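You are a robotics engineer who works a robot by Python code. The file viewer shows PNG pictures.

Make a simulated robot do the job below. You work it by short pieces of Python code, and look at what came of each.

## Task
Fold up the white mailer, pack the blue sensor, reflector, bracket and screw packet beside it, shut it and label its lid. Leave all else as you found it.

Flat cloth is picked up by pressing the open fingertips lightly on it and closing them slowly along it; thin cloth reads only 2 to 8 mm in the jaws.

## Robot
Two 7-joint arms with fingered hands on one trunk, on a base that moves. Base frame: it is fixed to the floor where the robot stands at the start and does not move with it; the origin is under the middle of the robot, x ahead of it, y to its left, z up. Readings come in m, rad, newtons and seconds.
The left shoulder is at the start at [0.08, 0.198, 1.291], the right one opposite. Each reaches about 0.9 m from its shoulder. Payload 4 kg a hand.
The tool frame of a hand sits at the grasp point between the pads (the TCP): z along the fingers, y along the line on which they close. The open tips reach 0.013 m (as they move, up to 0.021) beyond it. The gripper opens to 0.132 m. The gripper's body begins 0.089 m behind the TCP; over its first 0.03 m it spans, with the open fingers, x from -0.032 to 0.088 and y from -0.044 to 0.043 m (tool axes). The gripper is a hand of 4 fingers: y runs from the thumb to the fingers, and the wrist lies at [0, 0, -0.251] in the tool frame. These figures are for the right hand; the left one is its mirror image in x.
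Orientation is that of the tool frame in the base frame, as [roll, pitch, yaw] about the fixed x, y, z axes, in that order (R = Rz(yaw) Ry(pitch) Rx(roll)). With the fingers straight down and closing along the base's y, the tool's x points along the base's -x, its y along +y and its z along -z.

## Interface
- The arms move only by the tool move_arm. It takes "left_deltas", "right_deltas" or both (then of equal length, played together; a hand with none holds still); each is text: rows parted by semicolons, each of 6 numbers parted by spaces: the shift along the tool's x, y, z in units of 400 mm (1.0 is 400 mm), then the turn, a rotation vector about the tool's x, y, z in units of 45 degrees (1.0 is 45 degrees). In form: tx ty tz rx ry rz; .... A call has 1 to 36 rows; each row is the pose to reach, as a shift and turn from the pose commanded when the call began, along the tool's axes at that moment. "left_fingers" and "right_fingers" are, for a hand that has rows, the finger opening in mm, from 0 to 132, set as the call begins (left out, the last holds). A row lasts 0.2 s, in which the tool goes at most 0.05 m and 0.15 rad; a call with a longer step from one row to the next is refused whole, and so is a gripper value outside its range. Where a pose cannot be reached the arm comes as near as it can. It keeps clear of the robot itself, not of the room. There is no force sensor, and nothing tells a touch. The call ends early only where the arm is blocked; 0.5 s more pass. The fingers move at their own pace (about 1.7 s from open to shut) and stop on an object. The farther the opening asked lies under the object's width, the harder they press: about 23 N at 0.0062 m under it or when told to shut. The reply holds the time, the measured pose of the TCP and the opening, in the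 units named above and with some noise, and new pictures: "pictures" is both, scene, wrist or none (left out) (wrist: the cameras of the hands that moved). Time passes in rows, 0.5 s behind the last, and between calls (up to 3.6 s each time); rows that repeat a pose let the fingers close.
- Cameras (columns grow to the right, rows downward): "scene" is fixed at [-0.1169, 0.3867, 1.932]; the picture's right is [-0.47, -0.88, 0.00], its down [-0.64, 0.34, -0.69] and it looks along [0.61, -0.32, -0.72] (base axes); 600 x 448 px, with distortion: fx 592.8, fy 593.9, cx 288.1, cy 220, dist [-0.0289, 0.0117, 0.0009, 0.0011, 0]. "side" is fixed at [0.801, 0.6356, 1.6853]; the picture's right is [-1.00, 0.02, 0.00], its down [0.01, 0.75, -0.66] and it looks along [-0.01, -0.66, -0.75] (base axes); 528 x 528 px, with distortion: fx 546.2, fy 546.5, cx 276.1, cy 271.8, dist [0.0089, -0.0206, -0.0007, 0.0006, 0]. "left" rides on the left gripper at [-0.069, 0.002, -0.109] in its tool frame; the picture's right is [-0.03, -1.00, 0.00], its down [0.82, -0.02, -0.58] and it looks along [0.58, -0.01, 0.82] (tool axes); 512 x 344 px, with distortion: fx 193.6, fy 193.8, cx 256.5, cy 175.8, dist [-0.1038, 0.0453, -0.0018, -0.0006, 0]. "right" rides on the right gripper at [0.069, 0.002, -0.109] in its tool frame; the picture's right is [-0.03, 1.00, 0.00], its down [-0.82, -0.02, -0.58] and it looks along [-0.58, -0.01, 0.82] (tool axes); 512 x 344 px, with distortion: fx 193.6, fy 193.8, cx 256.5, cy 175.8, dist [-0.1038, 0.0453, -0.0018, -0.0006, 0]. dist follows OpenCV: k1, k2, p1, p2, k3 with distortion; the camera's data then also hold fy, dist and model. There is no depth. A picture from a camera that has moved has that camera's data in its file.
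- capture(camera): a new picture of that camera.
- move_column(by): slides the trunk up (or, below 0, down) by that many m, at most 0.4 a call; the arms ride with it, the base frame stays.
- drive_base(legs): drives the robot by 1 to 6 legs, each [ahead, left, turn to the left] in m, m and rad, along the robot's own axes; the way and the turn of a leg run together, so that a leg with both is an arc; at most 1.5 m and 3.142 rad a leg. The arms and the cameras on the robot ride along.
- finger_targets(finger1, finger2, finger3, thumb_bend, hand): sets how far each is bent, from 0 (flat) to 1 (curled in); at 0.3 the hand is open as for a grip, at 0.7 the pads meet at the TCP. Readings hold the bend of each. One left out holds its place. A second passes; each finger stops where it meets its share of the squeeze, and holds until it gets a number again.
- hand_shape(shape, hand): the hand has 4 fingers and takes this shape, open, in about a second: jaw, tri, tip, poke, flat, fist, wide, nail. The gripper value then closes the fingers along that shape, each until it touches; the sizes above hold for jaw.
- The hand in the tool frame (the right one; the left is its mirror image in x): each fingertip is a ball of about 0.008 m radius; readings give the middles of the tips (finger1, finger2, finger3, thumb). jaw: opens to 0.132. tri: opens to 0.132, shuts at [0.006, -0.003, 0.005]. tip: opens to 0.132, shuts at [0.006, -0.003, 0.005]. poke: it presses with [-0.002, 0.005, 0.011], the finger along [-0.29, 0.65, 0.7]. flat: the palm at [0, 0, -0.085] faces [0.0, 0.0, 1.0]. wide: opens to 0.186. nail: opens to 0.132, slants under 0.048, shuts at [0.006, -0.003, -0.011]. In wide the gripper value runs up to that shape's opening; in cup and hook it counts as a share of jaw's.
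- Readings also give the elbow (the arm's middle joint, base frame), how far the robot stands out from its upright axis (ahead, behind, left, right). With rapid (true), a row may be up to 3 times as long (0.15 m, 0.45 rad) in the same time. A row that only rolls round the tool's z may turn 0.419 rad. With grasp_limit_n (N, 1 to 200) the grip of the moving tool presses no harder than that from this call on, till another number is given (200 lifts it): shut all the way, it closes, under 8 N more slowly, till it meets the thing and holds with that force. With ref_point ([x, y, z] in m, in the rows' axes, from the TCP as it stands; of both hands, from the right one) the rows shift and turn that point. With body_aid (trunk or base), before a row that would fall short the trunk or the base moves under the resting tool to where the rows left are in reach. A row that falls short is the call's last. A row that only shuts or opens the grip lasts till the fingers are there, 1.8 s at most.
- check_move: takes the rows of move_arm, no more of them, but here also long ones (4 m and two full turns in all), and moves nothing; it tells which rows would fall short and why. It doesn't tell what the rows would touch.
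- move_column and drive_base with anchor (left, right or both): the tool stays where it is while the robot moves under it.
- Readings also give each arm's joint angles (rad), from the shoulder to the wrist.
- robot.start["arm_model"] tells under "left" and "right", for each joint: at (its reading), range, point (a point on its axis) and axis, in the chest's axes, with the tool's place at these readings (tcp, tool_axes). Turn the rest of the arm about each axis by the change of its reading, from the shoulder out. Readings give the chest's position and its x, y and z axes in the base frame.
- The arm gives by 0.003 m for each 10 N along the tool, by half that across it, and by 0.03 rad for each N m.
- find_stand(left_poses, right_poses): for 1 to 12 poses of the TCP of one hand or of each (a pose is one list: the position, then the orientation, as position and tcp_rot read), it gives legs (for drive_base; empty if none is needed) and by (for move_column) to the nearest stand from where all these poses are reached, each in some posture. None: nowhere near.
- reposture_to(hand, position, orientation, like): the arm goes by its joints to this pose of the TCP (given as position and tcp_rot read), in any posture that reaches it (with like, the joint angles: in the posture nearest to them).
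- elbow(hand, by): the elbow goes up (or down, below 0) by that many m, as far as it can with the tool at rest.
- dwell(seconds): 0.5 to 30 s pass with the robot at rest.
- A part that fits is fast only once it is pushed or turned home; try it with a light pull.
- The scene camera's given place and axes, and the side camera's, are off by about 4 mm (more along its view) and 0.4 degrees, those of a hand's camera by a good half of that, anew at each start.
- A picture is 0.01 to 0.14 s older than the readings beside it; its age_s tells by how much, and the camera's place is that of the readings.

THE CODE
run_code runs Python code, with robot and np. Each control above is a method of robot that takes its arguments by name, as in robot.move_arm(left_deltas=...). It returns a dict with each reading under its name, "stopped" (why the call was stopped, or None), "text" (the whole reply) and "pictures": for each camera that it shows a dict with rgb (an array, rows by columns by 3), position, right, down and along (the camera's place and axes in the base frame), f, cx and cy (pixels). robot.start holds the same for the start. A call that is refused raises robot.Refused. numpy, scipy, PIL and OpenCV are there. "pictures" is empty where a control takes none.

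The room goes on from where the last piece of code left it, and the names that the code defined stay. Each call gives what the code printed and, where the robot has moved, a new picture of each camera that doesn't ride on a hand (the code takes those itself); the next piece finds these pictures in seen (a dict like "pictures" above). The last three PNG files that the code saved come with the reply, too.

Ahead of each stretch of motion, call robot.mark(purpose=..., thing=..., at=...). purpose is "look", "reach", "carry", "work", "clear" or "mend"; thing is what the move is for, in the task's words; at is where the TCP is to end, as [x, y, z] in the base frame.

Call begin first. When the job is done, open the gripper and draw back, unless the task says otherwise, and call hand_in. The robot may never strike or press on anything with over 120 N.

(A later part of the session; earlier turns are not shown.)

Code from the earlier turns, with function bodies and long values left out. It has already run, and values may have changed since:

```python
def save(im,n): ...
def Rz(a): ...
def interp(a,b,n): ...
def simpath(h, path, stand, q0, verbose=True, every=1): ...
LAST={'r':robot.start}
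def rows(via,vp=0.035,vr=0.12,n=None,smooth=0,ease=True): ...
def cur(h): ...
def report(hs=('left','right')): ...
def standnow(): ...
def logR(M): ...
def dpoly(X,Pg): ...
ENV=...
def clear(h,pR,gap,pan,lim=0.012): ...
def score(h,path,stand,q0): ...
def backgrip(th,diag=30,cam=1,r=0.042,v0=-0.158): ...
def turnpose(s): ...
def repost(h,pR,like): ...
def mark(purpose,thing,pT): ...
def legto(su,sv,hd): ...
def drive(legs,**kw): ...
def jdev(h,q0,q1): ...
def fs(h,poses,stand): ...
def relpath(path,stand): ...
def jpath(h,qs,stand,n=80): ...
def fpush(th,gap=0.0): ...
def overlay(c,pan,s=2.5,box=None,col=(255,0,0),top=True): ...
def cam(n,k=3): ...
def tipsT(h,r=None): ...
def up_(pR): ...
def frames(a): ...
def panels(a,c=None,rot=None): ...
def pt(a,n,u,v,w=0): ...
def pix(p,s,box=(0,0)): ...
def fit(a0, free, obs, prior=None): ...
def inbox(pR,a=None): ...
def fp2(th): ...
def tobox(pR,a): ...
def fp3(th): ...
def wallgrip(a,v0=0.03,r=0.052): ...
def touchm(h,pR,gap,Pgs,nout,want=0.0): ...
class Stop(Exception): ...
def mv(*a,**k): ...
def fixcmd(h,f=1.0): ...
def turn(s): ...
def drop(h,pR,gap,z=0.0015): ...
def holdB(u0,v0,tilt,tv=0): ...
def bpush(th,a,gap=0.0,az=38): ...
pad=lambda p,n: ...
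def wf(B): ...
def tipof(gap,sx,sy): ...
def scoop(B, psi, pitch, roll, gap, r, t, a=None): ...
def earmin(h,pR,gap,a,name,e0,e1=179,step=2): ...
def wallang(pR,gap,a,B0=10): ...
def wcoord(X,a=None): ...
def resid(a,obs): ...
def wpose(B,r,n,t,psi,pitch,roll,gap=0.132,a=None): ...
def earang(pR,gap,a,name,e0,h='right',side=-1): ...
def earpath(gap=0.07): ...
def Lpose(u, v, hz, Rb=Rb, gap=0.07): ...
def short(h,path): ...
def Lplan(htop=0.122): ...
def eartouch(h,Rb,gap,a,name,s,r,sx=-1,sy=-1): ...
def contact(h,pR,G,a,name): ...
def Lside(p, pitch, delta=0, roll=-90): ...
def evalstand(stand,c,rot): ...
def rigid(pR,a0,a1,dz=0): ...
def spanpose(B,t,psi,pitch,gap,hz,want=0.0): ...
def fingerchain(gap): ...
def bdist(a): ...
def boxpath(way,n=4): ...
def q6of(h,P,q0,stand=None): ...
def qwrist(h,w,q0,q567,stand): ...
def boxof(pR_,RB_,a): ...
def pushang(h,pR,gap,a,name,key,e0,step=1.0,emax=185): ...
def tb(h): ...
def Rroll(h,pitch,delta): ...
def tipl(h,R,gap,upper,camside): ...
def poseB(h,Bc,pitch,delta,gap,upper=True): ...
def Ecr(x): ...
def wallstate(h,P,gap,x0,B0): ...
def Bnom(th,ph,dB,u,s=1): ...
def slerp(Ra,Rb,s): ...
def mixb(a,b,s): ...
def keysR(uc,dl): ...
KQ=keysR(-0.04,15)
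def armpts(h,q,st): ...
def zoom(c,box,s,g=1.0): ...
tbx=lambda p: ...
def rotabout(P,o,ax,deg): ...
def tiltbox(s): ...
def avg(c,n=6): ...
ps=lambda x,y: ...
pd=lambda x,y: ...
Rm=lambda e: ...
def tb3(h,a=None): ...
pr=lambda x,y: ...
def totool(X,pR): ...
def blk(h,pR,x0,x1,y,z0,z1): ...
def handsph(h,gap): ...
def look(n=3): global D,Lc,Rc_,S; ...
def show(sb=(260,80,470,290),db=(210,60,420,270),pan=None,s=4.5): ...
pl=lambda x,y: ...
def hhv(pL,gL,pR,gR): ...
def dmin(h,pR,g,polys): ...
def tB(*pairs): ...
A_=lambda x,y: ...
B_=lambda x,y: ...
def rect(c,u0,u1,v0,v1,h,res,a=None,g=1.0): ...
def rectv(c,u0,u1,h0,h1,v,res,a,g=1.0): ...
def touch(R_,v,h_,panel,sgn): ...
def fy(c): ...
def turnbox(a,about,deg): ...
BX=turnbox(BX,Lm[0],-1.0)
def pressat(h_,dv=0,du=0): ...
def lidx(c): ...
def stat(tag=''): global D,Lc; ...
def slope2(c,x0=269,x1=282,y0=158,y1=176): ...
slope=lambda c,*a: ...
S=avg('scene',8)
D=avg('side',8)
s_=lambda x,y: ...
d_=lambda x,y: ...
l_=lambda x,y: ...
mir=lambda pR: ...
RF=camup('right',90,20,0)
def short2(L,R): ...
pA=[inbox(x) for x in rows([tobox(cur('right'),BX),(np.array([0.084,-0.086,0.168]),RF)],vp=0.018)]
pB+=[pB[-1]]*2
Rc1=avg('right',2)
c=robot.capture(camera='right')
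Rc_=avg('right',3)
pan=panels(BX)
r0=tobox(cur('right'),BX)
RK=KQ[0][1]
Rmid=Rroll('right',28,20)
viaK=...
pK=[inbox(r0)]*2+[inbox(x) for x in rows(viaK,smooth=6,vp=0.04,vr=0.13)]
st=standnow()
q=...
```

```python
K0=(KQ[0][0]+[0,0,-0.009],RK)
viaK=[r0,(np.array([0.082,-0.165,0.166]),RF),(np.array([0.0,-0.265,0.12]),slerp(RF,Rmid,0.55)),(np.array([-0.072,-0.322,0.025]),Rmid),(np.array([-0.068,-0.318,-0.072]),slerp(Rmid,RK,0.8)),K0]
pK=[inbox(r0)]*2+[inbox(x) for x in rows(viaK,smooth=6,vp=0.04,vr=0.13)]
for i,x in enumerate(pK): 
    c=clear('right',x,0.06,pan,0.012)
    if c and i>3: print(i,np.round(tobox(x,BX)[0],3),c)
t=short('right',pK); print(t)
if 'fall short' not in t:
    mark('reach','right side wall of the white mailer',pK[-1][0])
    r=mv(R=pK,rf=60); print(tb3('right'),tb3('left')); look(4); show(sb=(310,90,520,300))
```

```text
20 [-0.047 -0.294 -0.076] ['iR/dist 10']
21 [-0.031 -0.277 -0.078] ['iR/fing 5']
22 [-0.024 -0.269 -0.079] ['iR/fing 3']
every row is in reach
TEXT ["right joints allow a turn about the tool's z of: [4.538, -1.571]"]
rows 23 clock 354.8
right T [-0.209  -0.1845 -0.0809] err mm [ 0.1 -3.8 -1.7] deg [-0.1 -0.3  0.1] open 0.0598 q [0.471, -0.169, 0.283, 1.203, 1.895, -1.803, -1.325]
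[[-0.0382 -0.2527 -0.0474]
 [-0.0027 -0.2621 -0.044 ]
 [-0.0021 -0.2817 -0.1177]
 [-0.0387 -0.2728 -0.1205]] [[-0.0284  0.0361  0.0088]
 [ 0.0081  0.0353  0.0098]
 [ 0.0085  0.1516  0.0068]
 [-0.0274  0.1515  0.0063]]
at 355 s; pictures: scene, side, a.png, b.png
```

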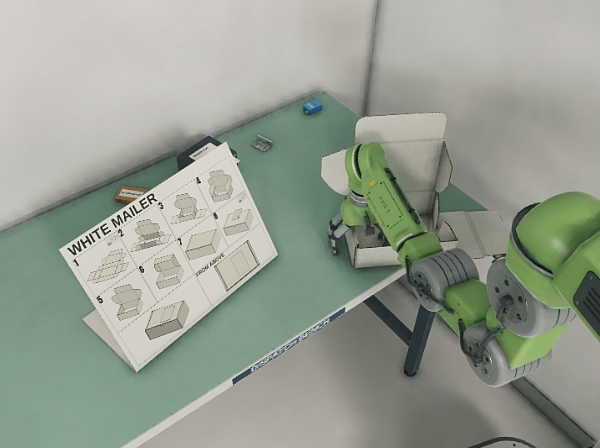

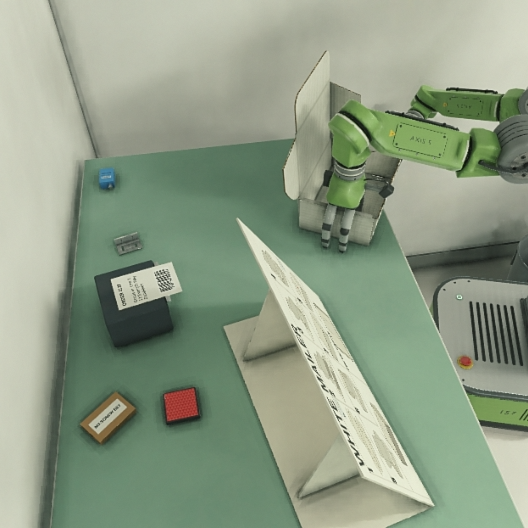

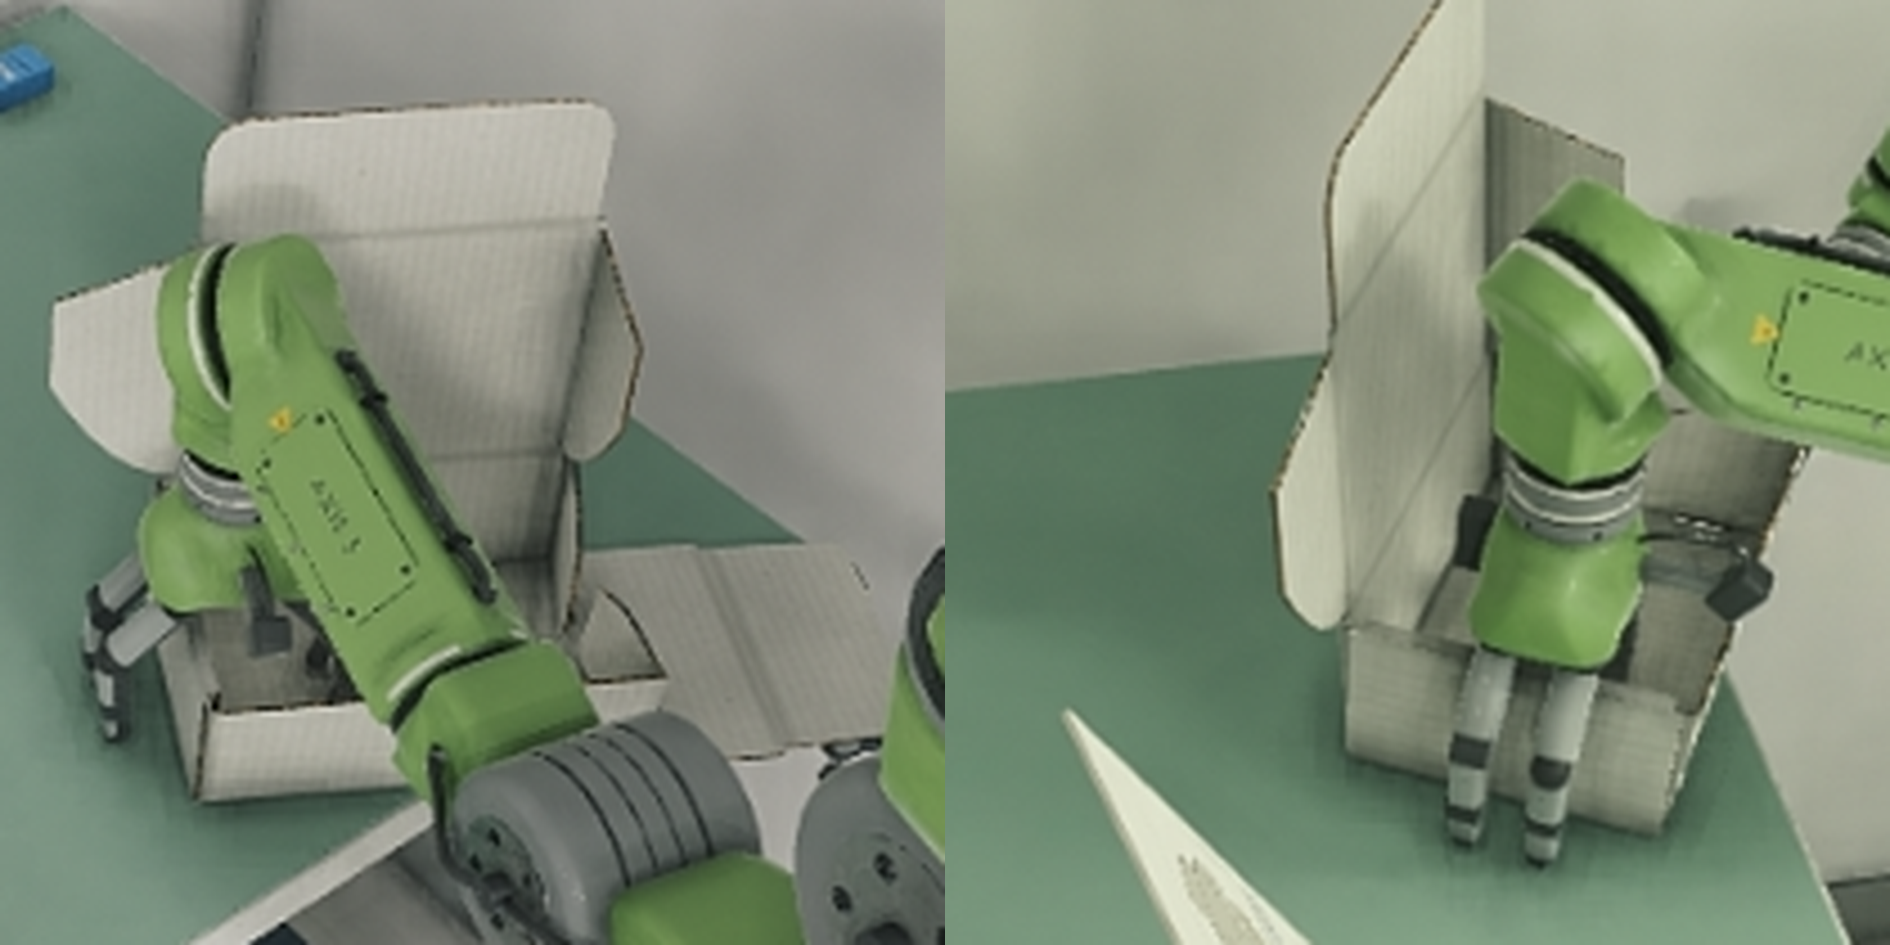

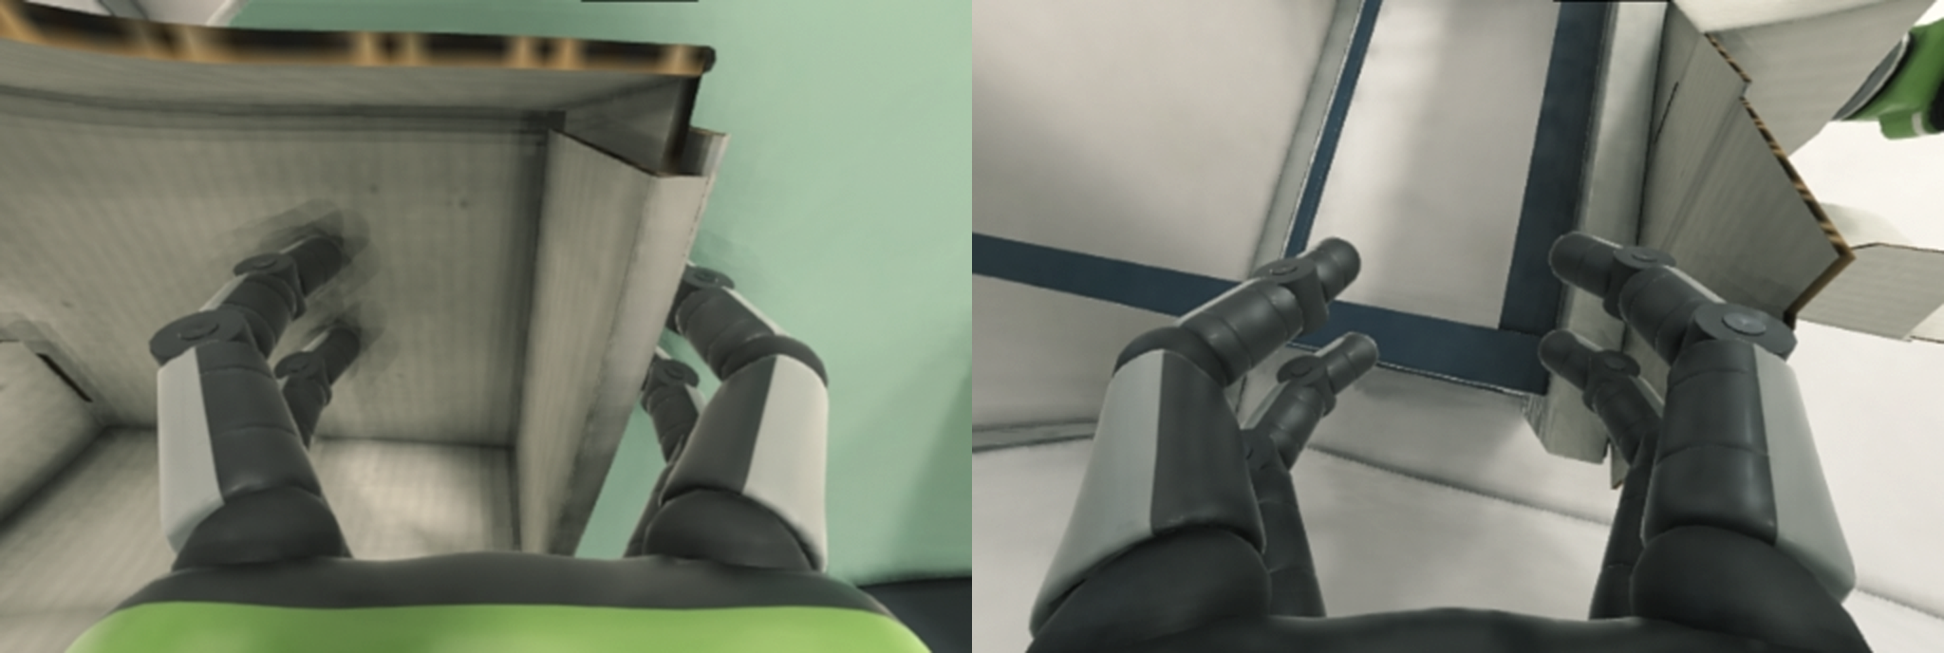

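```python
ps2=lambda x,y:pix((x,y),4.5,(310,90))
obs3=[(Rc_,pr(1851,257),'iR',(-0.071,-0.282)),(Rc_,pr(1749,82),'oR',(-0.0775,-0.197)),(Rc_,pr(1708,36),'oR',(-0.0775,-0.1175)),(Rc_,pr(1800,180),'iR',(-0.075,-0.204),(-0.071,-0.282)),(Rc_,pr(1792,155),'F',(-0.156,-0.115)),(Rc_,pr(1617,487),'iR',(0.071,-0.282)),
(S,ps2(604,230),'dR',(0.298,-0.108)),(S,ps2(641,350),'dR',(0.274,-0.178)),(D,pd(1487,99),'dR',(0.298,-0.108)),(D,pd(1622,157),'dR',(0.274,-0.178)),(S,ps2(852,543),'iR',(0.071,-0.282)),(S,ps2(667,680),'F',(-0.156,-0.115)),(D,pd(1347,753),'base',(0.0775,0.1175,-0.002)),(D,pd(1660,835),'base',(-0.0775,0.1175,-0.002))]
B2=fit(dict(BX),['cu','cv','rot','lid','dR','oR','iR','F'],obs3); print([(a,float(c)) for a,b,c in resid(B2,obs3)])
save(overlay(Rc_,panels(B2),6,(360,0,512,270)),'a.png'); print(LAST['r']['chest position'],LAST['r']['robot x, y, heading'])
```

```text
{'cu': (-0.0507, 0.001), 'cv': (0.0287, 0.0008), 'rot': (-33.123, 0.2436), 'lid': (-0.5006, 0.5875), 'dR': (92.8607, 1.8438), 'oR': (-1.2889, 1.0227), 'iR': (1.716, 2.1767), 'F': (123.8535, 1.1105)} rms 2.52 max 12.03
[('iR', 0.5), ('oR', 0.8), ('oR', 2.5), ('iR', 0.7), ('F', 6.6), ('iR', 3.8), ('dR', 5.2), ('dR', 5.0), ('dR', 3.9), ('dR', 4.3), ('iR', 3.2), ('F', 36.9), ('base', 5.0), ('base', 3.3)]
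[0.05, -0.339, 1.2746] [0.0485, -0.3404, -0.169]
at 355 s; pictures: a.png
```

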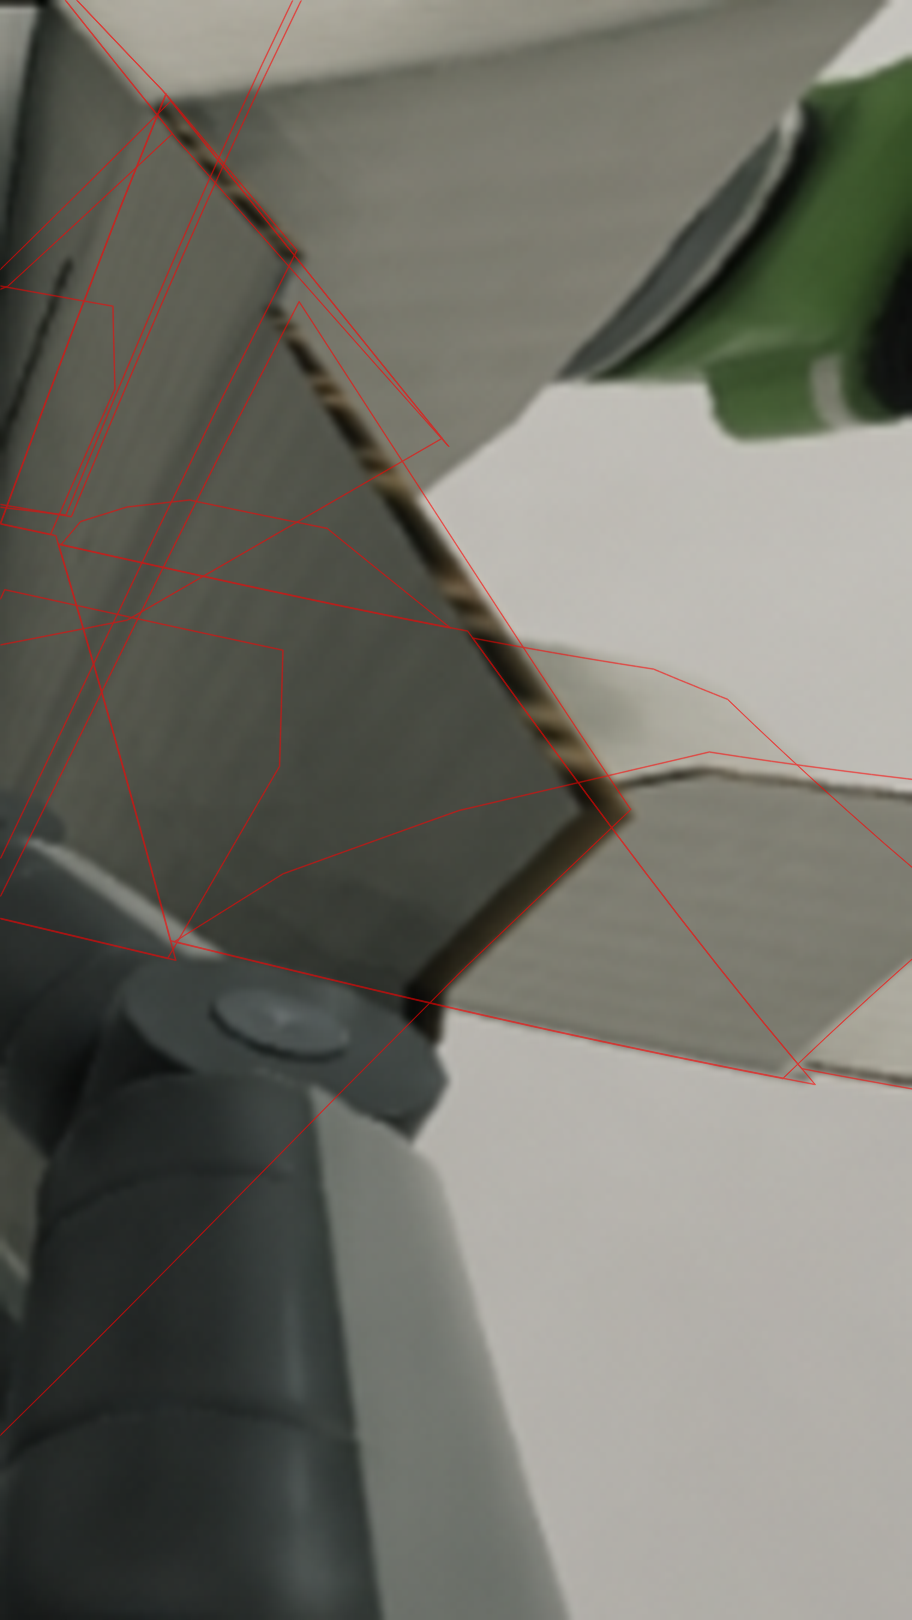

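```python
obs3=[o for i,o in enumerate(obs3) if i!=4]
B2=fit(dict(BX),['cu','cv','rot','lid','dR','oR','iR','F'],obs3); print([(a,float(c)) for a,b,c in resid(B2,obs3)])
print('shift in box axes',Rz(-BX['rot'])@[B2['cu']-BX['cu'],B2['cv']-BX['cv'],0])
for n,u,v in [('base',0.0775,-0.1175),('base',-0.0775,-0.1175),('dR',0.274,-0.178),('dR',0.298,-0.108)]: print(n,np.round(tobox((pt(B2,n,u,v),np.eye(3)),BX)[0],4))
for p,R in KQ: 
    T=np.array([[0.018,0.038,0.005],[-0.018,0.038,0.005],[0.018,-0.038,0.005],[-0.018,-0.038,0.005]])@R.T+p
    print(np.round(p,3),np.round(R[:,2],2),np.round(T,3).tolist())
```

```text
{'cu': (-0.0471, 0.001), 'cv': (0.0302, 0.0008), 'rot': (-33.2725, 0.2428), 'lid': (0.4125, 0.5869), 'dR': (89.7866, 1.8876), 'oR': (-0.1943, 1.0296), 'iR': (0.5878, 2.1855), 'F': (79.5915, 1.9835)} rms 0.72 max 1.89
[('iR', 0.9), ('oR', 0.1), ('oR', 2.1), ('iR', 0.3), ('iR', 1.4), ('dR', 3.8), ('dR', 4.2), ('dR', 2.5), ('dR', 4.6), ('iR', 6.6), ('F', 0.5), ('base', 1.5), ('base', 0.5)]
shift in box axes [-0.0011 -0.004   0.    ]
base [ 0.075  -0.1224  0.    ]
base [-0.08   -0.1206  0.    ]
dR [ 0.0217 -0.1125  0.2014]
dR [ 0.0933 -0.1131  0.2197]
[-0.024 -0.269 -0.07 ] [ 0.26  0.93 -0.25] [[-0.04, -0.25, -0.036], [-0.005, -0.259, -0.034], [-0.04, -0.27, -0.109], [-0.005, -0.279, -0.107]]
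[-0.024 -0.269 -0.02 ] [ 0.26  0.93 -0.25] [[-0.04, -0.25, 0.014], [-0.005, -0.259, 0.017], [-0.04, -0.27, -0.059], [-0.005, -0.279, -0.057]]
[-0.024 -0.26   0.016] [ 0.26  0.93 -0.25] [[-0.04, -0.241, 0.05], [-0.005, -0.25, 0.052], [-0.04, -0.261, -0.024], [-0.005, -0.27, -0.021]]
[-0.024 -0.24   0.049] [ 0.26  0.93 -0.25] [[-0.04, -0.221, 0.083], [-0.005, -0.23, 0.086], [-0.04, -0.241, 0.01], [-0.005, -0.25, 0.012]]
[-0.024 -0.207  0.076] [ 0.26  0.93 -0.25] [[-0.04, -0.188, 0.11], [-0.005, -0.197, 0.112], [-0.04, -0.208, 0.037], [-0.005, -0.217, 0.039]]
[-0.024 -0.171  0.088] [ 0.26  0.93 -0.25] [[-0.04, -0.152, 0.123], [-0.005, -0.161, 0.125], [-0.04, -0.171, 0.049], [-0.005, -0.18, 0.052]]
[-0.024 -0.139  0.091] [ 0.23  0.88 -0.41] [[-0.04, -0.115, 0.122], [-0.005, -0.123, 0.125], [-0.04, -0.147, 0.053], [-0.005, -0.155, 0.056]]
[-0.023 -0.116  0.084] [ 0.19  0.77 -0.6 ] [[-0.04, -0.086, 0.109], [-0.005, -0.091, 0.113], [-0.04, -0.133, 0.049], [-0.005, -0.138, 0.053]]
[-0.023 -0.102  0.075] [ 0.15  0.64 -0.76] [[-0.04, -0.068, 0.094], [-0.004, -0.071, 0.098], [-0.04, -0.126, 0.045], [-0.004, -0.129, 0.049]]
[-0.023 -0.098  0.069] [ 0.1   0.47 -0.88] [[-0.04, -0.061, 0.081], [-0.004, -0.063, 0.084], [-0.04, -0.128, 0.045], [-0.004, -0.13, 0.048]]
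[-0.022 -0.094  0.061] [ 0.06  0.29 -0.95] [[-0.04, -0.056, 0.067], [-0.004, -0.057, 0.069], [-0.04, -0.129, 0.044], [-0.004, -0.13, 0.047]]
at 355 s; pictures: none, as the robot has not moved
```

```python
BXL=dict(BX)
d_=Rz(BX['rot'])@[-0.001,-0.003,0]; BX=dict(BX,cu=BX['cu']+d_[0],cv=BX['cv']+d_[1],rot=-33.0,dR=90,oR=0,iR=0,lid=0,F=83)
pU=[inbox(x) for x in rows([tobox(cur('right'),BX)]+KQ[1:7],vp=0.024,vr=0.09,smooth=4)]
pl_=cur('left'); pL=[(pl_[0]+[0,0,-0.0025],pl_[1])]*len(pU)
t=short2(pL,pU); print(t[:200])
if 'fall short' not in t:
    mark('work','right side wall of the white mailer',pU[-1][0])
    r=mv(L=pL,R=pU); print(tb3('right'),tb3('left')); look(3); show(sb=(310,90,520,300))
```

```text
every row is in reach
left fingertips at the last pose, as now bent (base frame): [[0.605, -0.251, 0.852], [0.639, -0.264, 0.852], [0.682, -0.157, 0.852], [0.649, -0.143, 0.851]]
right fingertips at t
TEXT ["left joints allow a turn about the tool's z of: [2.094, -4.189]", "right joints allow a turn about the tool's z of: [4.014, -2.443]"]
rows 13 clock 357.9
left T [-0.0035  0.1172  0.0122] err mm [ 0.3 -1.3  8.2] deg [-1.3  0.5 -0.1] open 0.0987 q [0.079, 0.065, 1.145, 0.59, 0.845, -2.265, -1.045]
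right T [-0.1427 -0.0744  0.0929] err mm [-0.6 -1.4  1.9] deg [-0.1 -0.2  0.2] open 0.0599 q [0.021, -0.382, 0.653, 1.682, 1.478, -1.613, -0.653]
[[-0.0395 -0.1163  0.1245]
 [-0.0042 -0.1239  0.1272]
 [-0.0036 -0.156   0.0581]
 [-0.0406 -0.1488  0.0543]] [[-0.0287  0.039   0.0088]
 [ 0.0076  0.0375  0.0094]
 [ 0.0066  0.1526  0.0059]
 [-0.0287  0.1535  0.0059]]
at 358 s; pictures: scene, side, a.png, b.png
```

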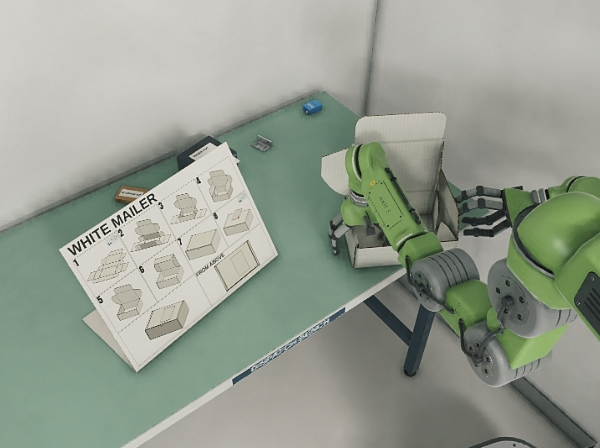

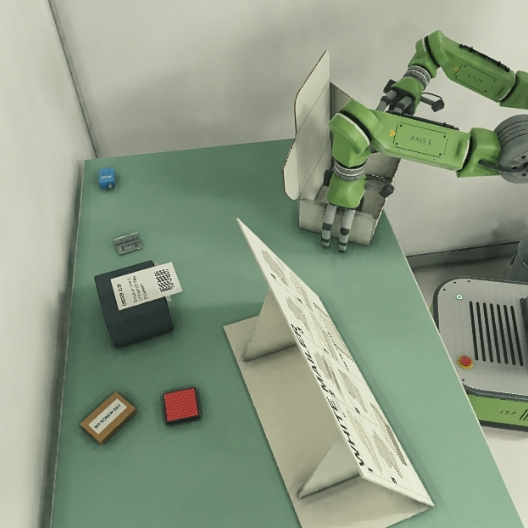

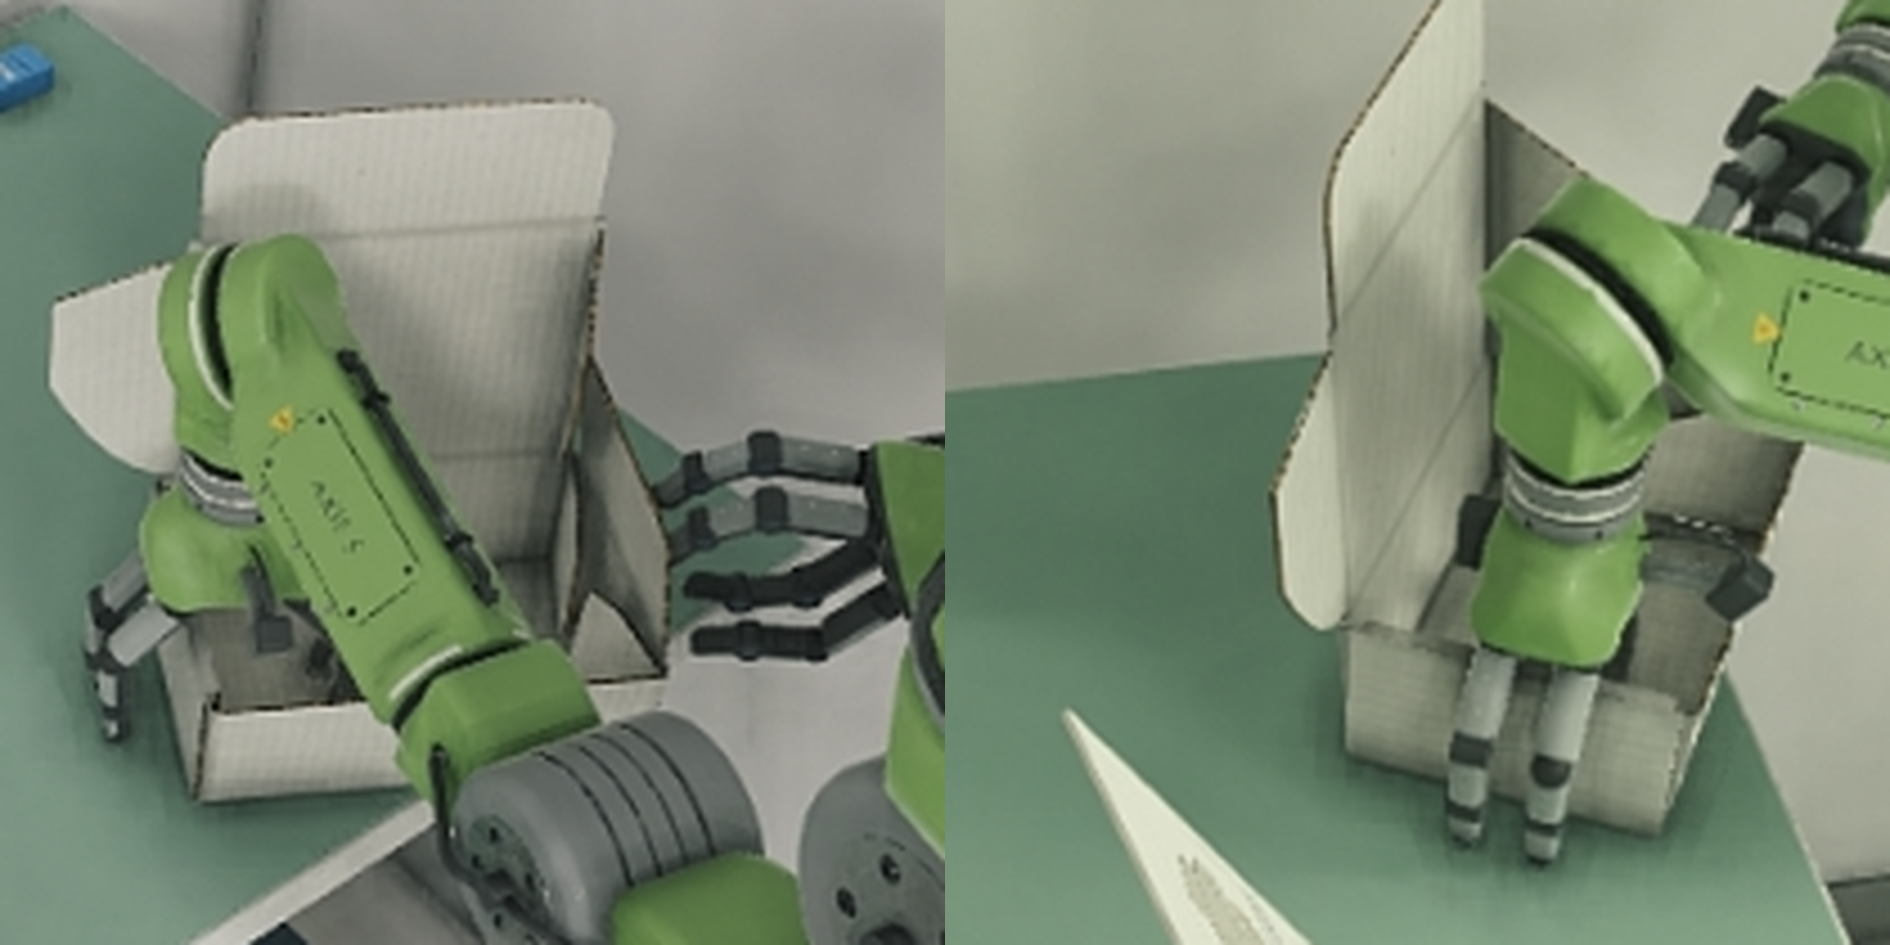

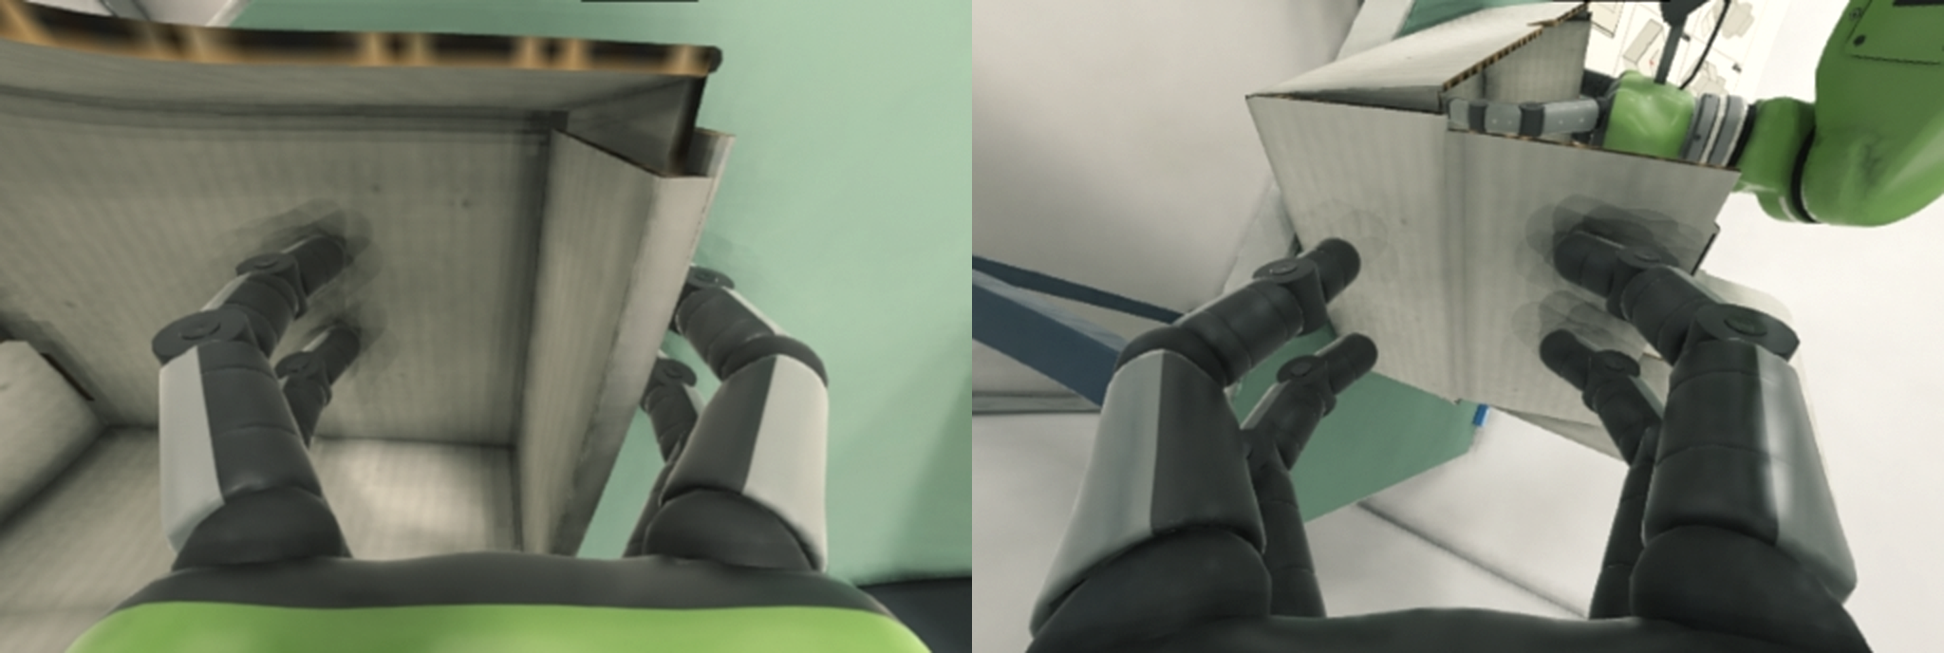

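```python
obs4=[(Rc_,pr(1247,97),'oR',(-0.0775,-0.1175)),(Rc_,pr(1441,112),'oR',(-0.0775,-0.197)),(Rc_,pr(1737,170),'iR',(-0.071,-0.282)),(Rc_,pr(1452,402),'oR',(0.0775,-0.197)),(Rc_,pr(1443,90),'F',(-0.156,-0.115)),(Rc_,pr(1285,205),'oR',(0.0775,-0.1175),(-0.0775,-0.1175)),
(S,ps2(601,230),'dR',(0.298,-0.108)),(S,ps2(588,358),'dR',(0.274,-0.178)),(D,pd(1485,100),'dR',(0.298,-0.108)),(D,pd(1580,172),'dR',(0.298,-0.108),(0.274,-0.178)),(S,ps2(668,530),'iR',(-0.071,-0.282)),(S,ps2(592,360),'iR',(0.071,-0.282)),(S,ps2(667,680),'F',(-0.156,-0.115))]
B2=fit(dict(BX,oR=85,iR=15,dR=110),['cu','cv','lid','dR','oR','iR','F'],obs4); print([(a,float(c)) for a,b,c in resid(B2,obs4)])
print('shift in box axes',Rz(-BX['rot'])@[B2['cu']-BX['cu'],B2['cv']-BX['cv'],0])
save(overlay(Rc_,panels(B2),4,(120,0,440,240)),'a.png'); save(overlay(S,panels(B2),8,(400,130,500,260)),'b.png')
```

```text
{'cu': (-0.0504, 0.0008), 'cv': (0.0296, 0.0008), 'lid': (0.851, 0.7055), 'dR': (113.2812, 1.832), 'oR': (87.0211, 1.1062), 'iR': (18.1828, 1.9966), 'F': (84.9217, 1.0227)} rms 1.27 max 2.70
[('oR', 2.0), ('oR', 1.7), ('iR', 2.6), ('oR', 3.3), ('F', 1.6), ('oR', 2.9), ('dR', 5.3), ('dR', 7.6), ('dR', 6.4), ('dR', 3.6), ('iR', 3.3), ('iR', 8.8), ('F', 5.3)]
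shift in box axes [-0.0025 -0.0033  0.    ]
at 358 s; pictures: a.png, b.png
```

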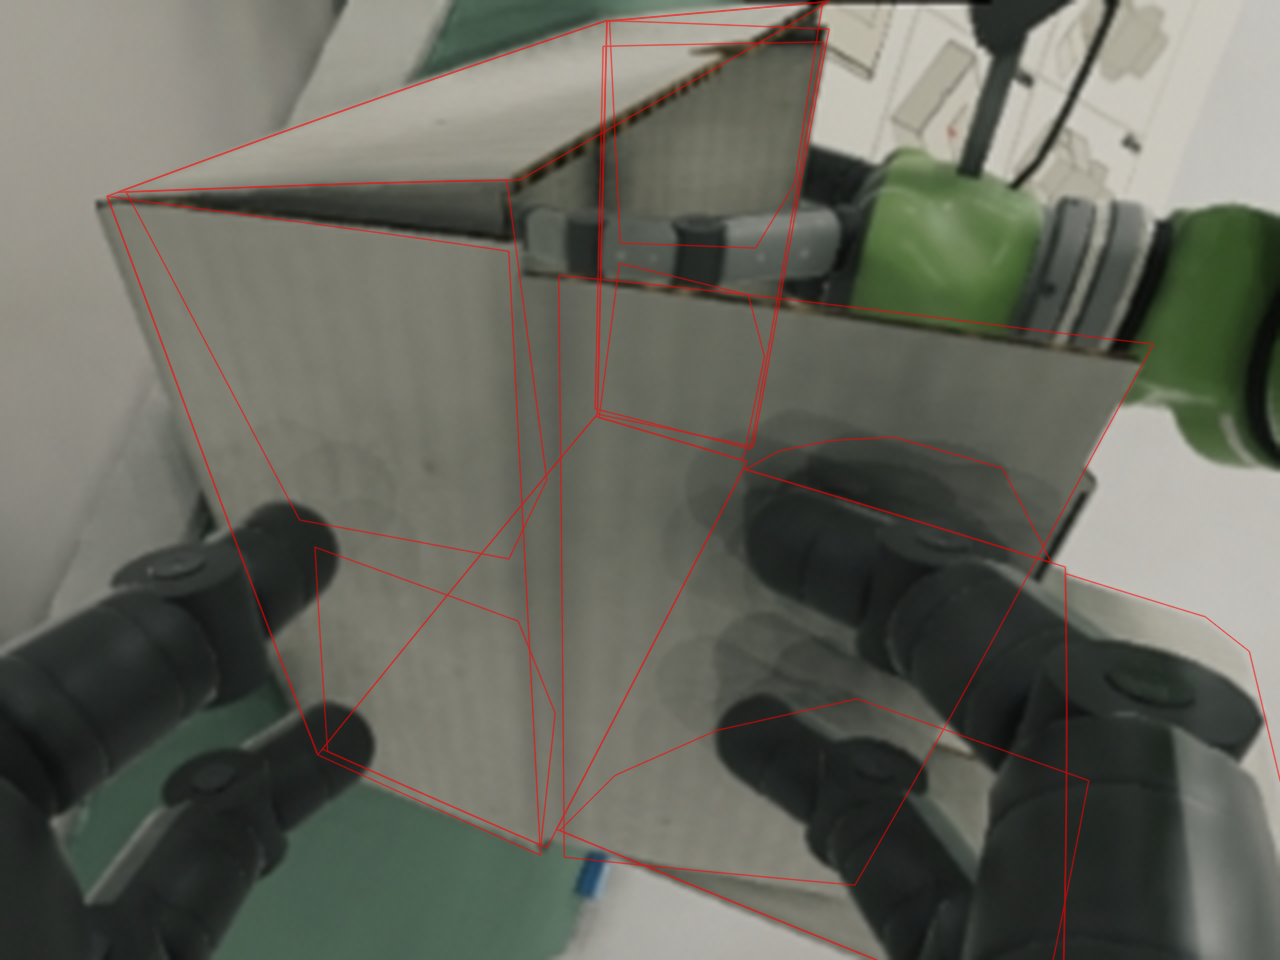

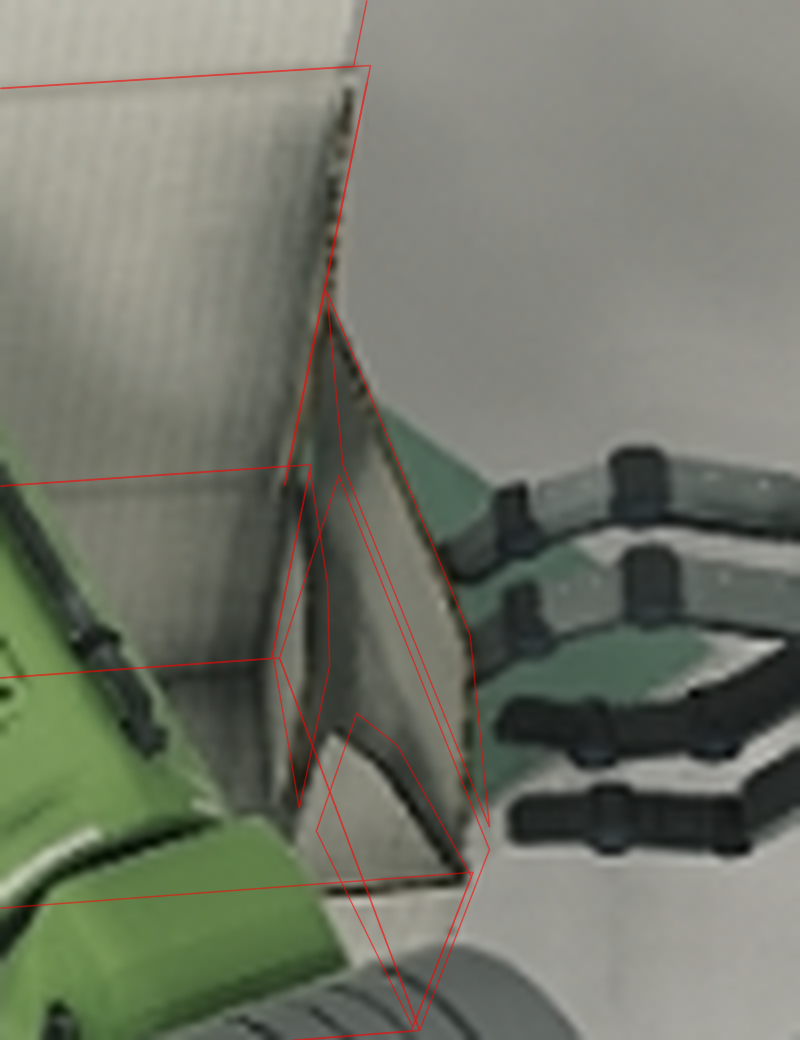

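```python
c0=tobox(cur('right'),BX)
mid=slerp(KQ[6][1],KQ[7][1],0.5); km=((KQ[6][0]+KQ[7][0])/2+[0,0.001,0.005],mid)
pU=[inbox(x) for x in rows([c0,km,(KQ[7][0]+[0,0.001,0.002],KQ[7][1])],vp=0.007,vr=0.05,smooth=3)]
r=mv(R=pU); report(['left']); print(tb3('right'),tb3('left')); look(3); show(sb=(310,90,520,300))
```

```text
TEXT ["right joints allow a turn about the tool's z of: [3.665, -2.618]"]
rows 7 clock 359.8
right T [-0.1302 -0.0551  0.0885] err mm [-1.7 -2.5  2.4] deg [-0.  -0.1 -0.1] open 0.0595 q [-0.124, -0.311, 0.749, 1.63, 1.281, -1.773, -0.422]
left T [-0.0022  0.119   0.013 ] err mm [1.6 0.5 9. ] deg [-1.3  0.5 -0.2] open 0.0994 q [0.079, 0.065, 1.145, 0.59, 0.845, -2.267, -1.045]
[[-0.0402 -0.0878  0.1117]
 [-0.0041 -0.0932  0.1176]
 [-0.0039 -0.14    0.0575]
 [-0.0411 -0.1349  0.0532]] [[-0.0283  0.0399  0.0081]
 [ 0.0076  0.0397  0.0102]
 [ 0.0075  0.1561  0.006 ]
 [-0.0284  0.1557  0.0067]]
at 360 s; pictures: scene, side, a.png, b.png
```

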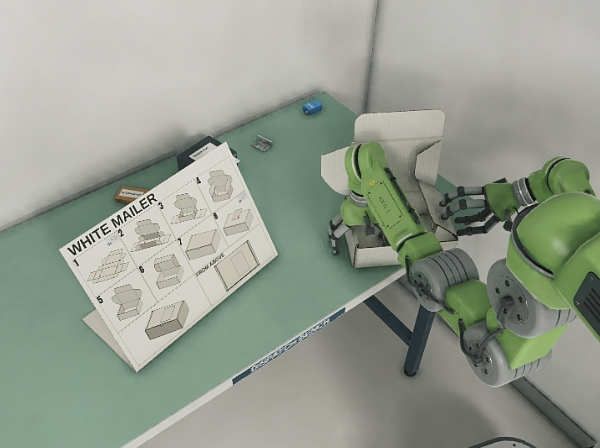

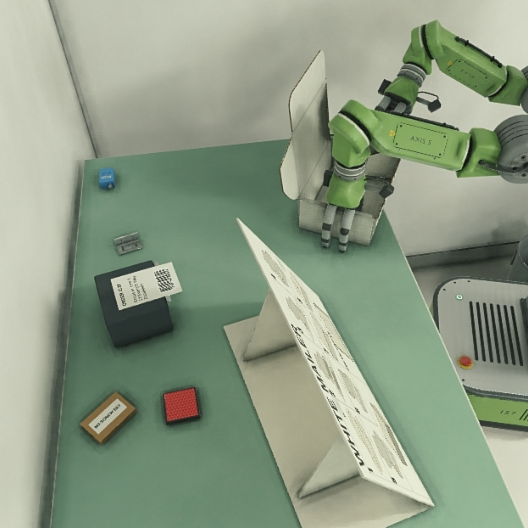

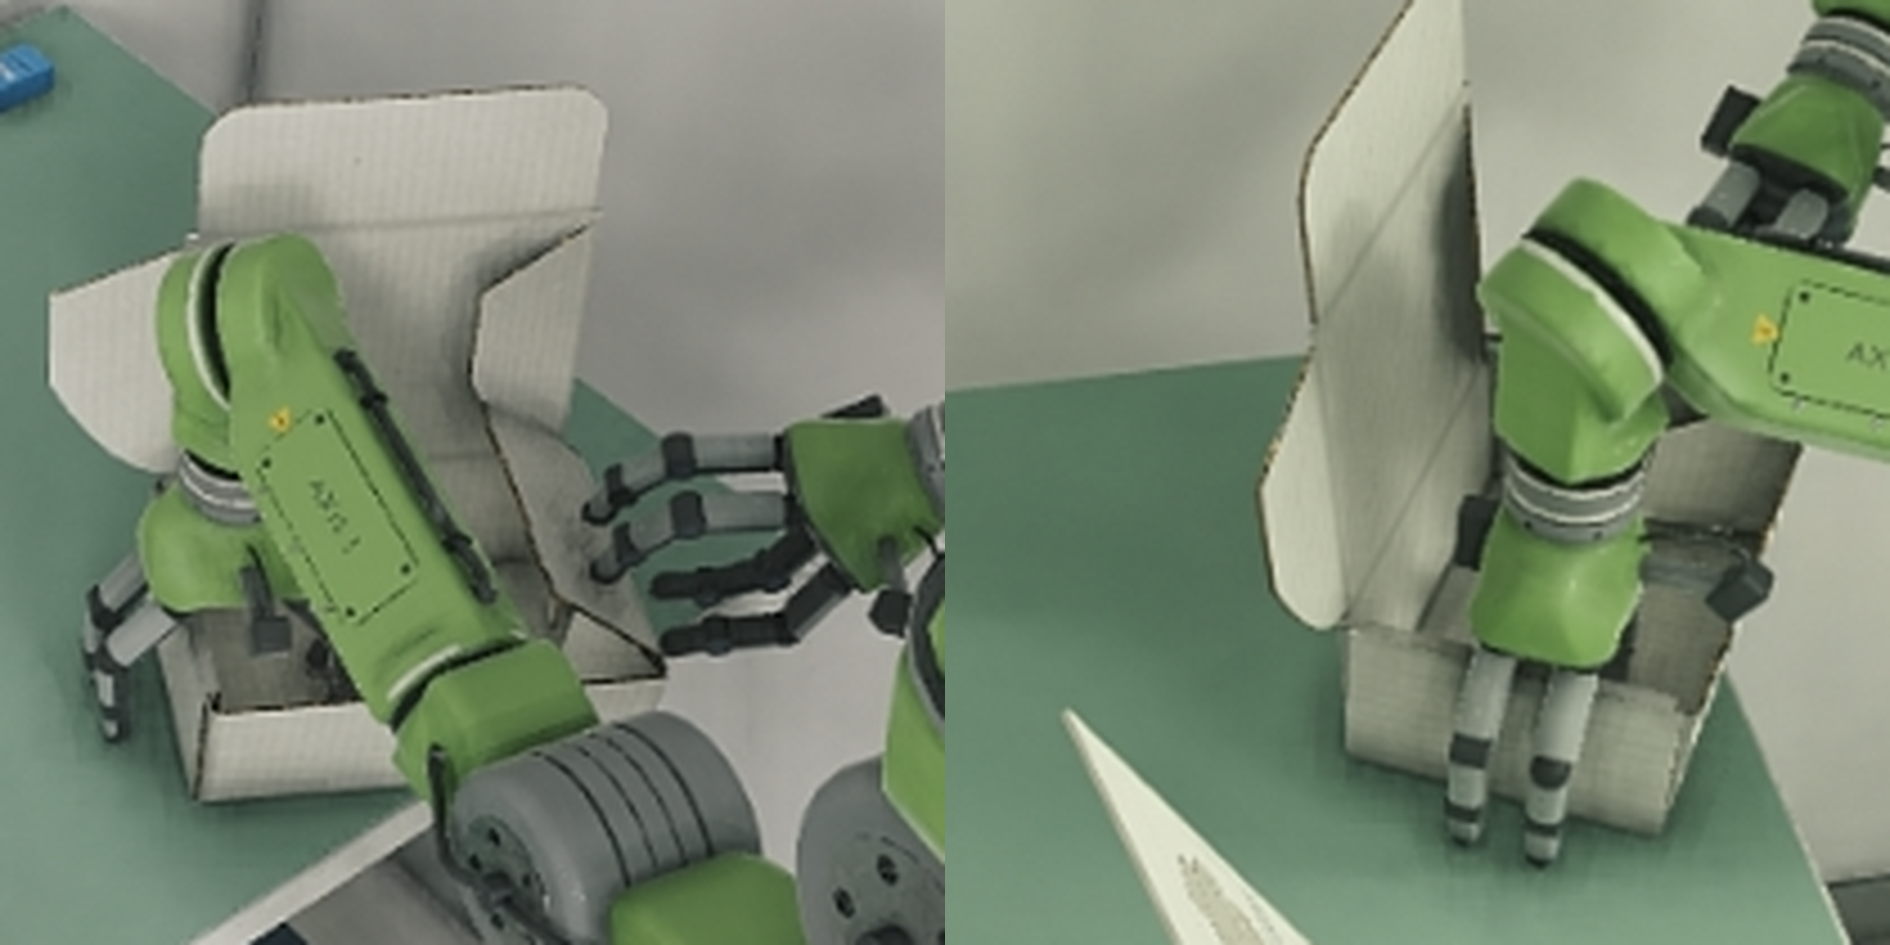

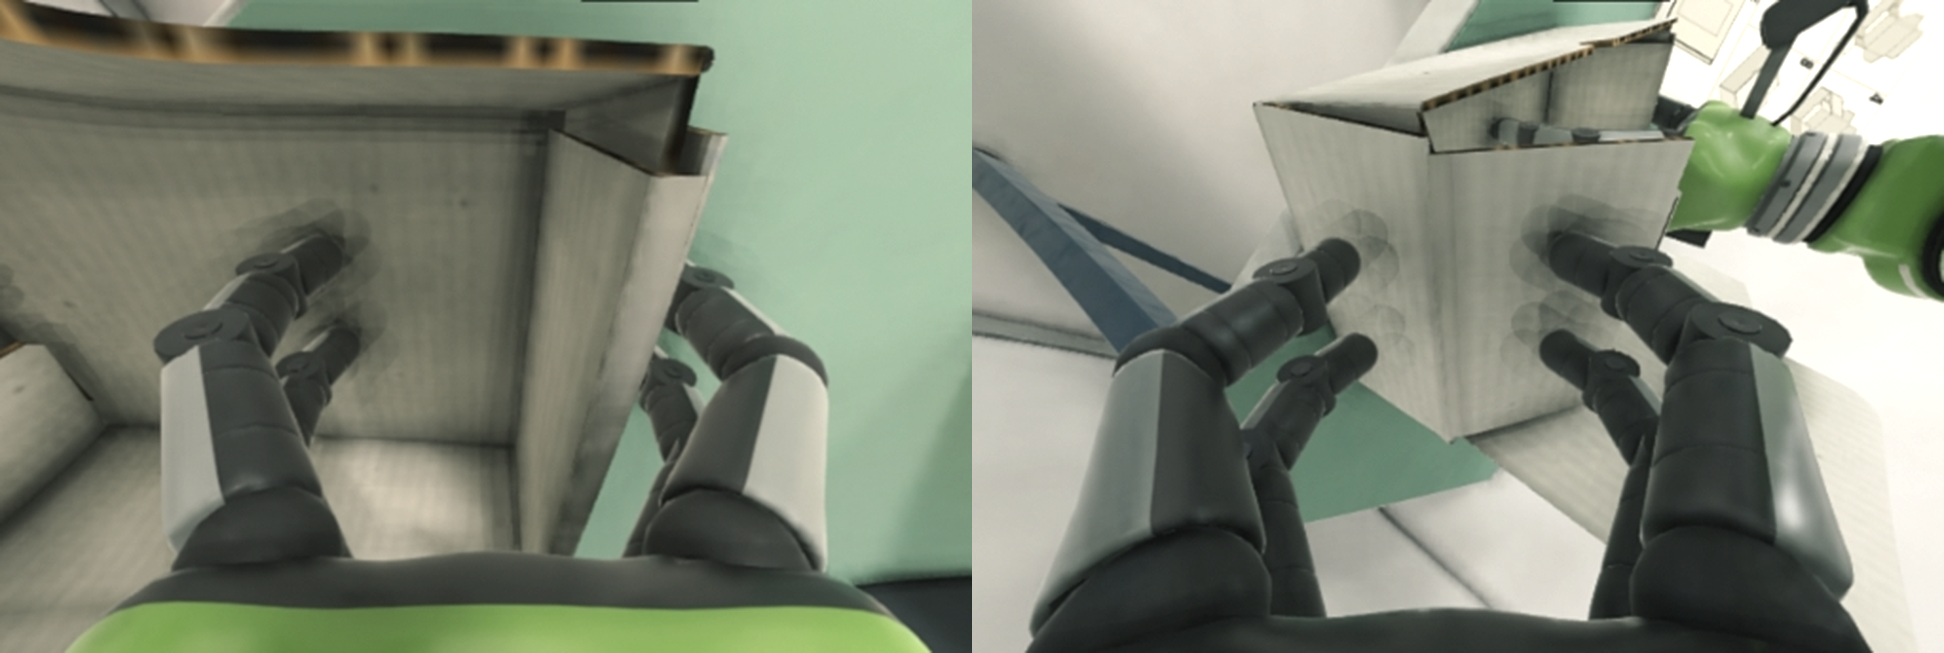

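```python
c0=tobox(cur('right'),BX)
ks=[(KQ[8][0]+[0,-0.001,0.001],KQ[8][1]),(KQ[9][0]+[0,0.0005,0],KQ[9][1]),(KQ[10][0]+[0,0.001,0],KQ[10][1])]
pU=[inbox(x) for x in rows([c0]+ks,vp=0.007,vr=0.075,smooth=3)]
print(short('right',pU),[round(hhv(cur('left'),0.1,x,0.06),3) for x in pU])
r=mv(R=pU); report(['left']); print(tb3('right'),tb3('left')); look(3); show(sb=(310,90,520,300))
```

```text
every row is in reach [np.float64(0.117), np.float64(0.109), np.float64(0.102), np.float64(0.097), np.float64(0.093), np.float64(0.089), np.float64(0.086), np.float64(0.083), np.float64(0.081), np.float64(0.08)]
TEXT ["right joints allow a turn about the tool's z of: [3.142, -3.316]"]
rows 10 clock 362.3
right T [-0.1149 -0.036   0.0654] err mm [ 1.1 -0.9  4. ] deg [ 0.4 -0.3  0. ] open 0.0603 q [-0.41, -0.003, 0.923, 1.192, 1.112, -2.384, 0.059]
left T [-0.002   0.1194  0.0128] err mm [1.8 0.8 8.8] deg [-1.5  0.2 -0.3] open 0.1008 q [0.079, 0.059, 1.155, 0.592, 0.848, -2.271, -1.042]
[[-0.0392 -0.0548  0.0713]
 [-0.0021 -0.056   0.073 ]
 [-0.0018 -0.1286  0.0501]
 [-0.0396 -0.1283  0.0482]] [[-0.0287  0.04    0.0088]
 [ 0.0075  0.0401  0.0102]
 [ 0.0075  0.1565  0.0059]
 [-0.0284  0.1562  0.0063]]
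at 362 s; pictures: scene, side, a.png, b.png
```

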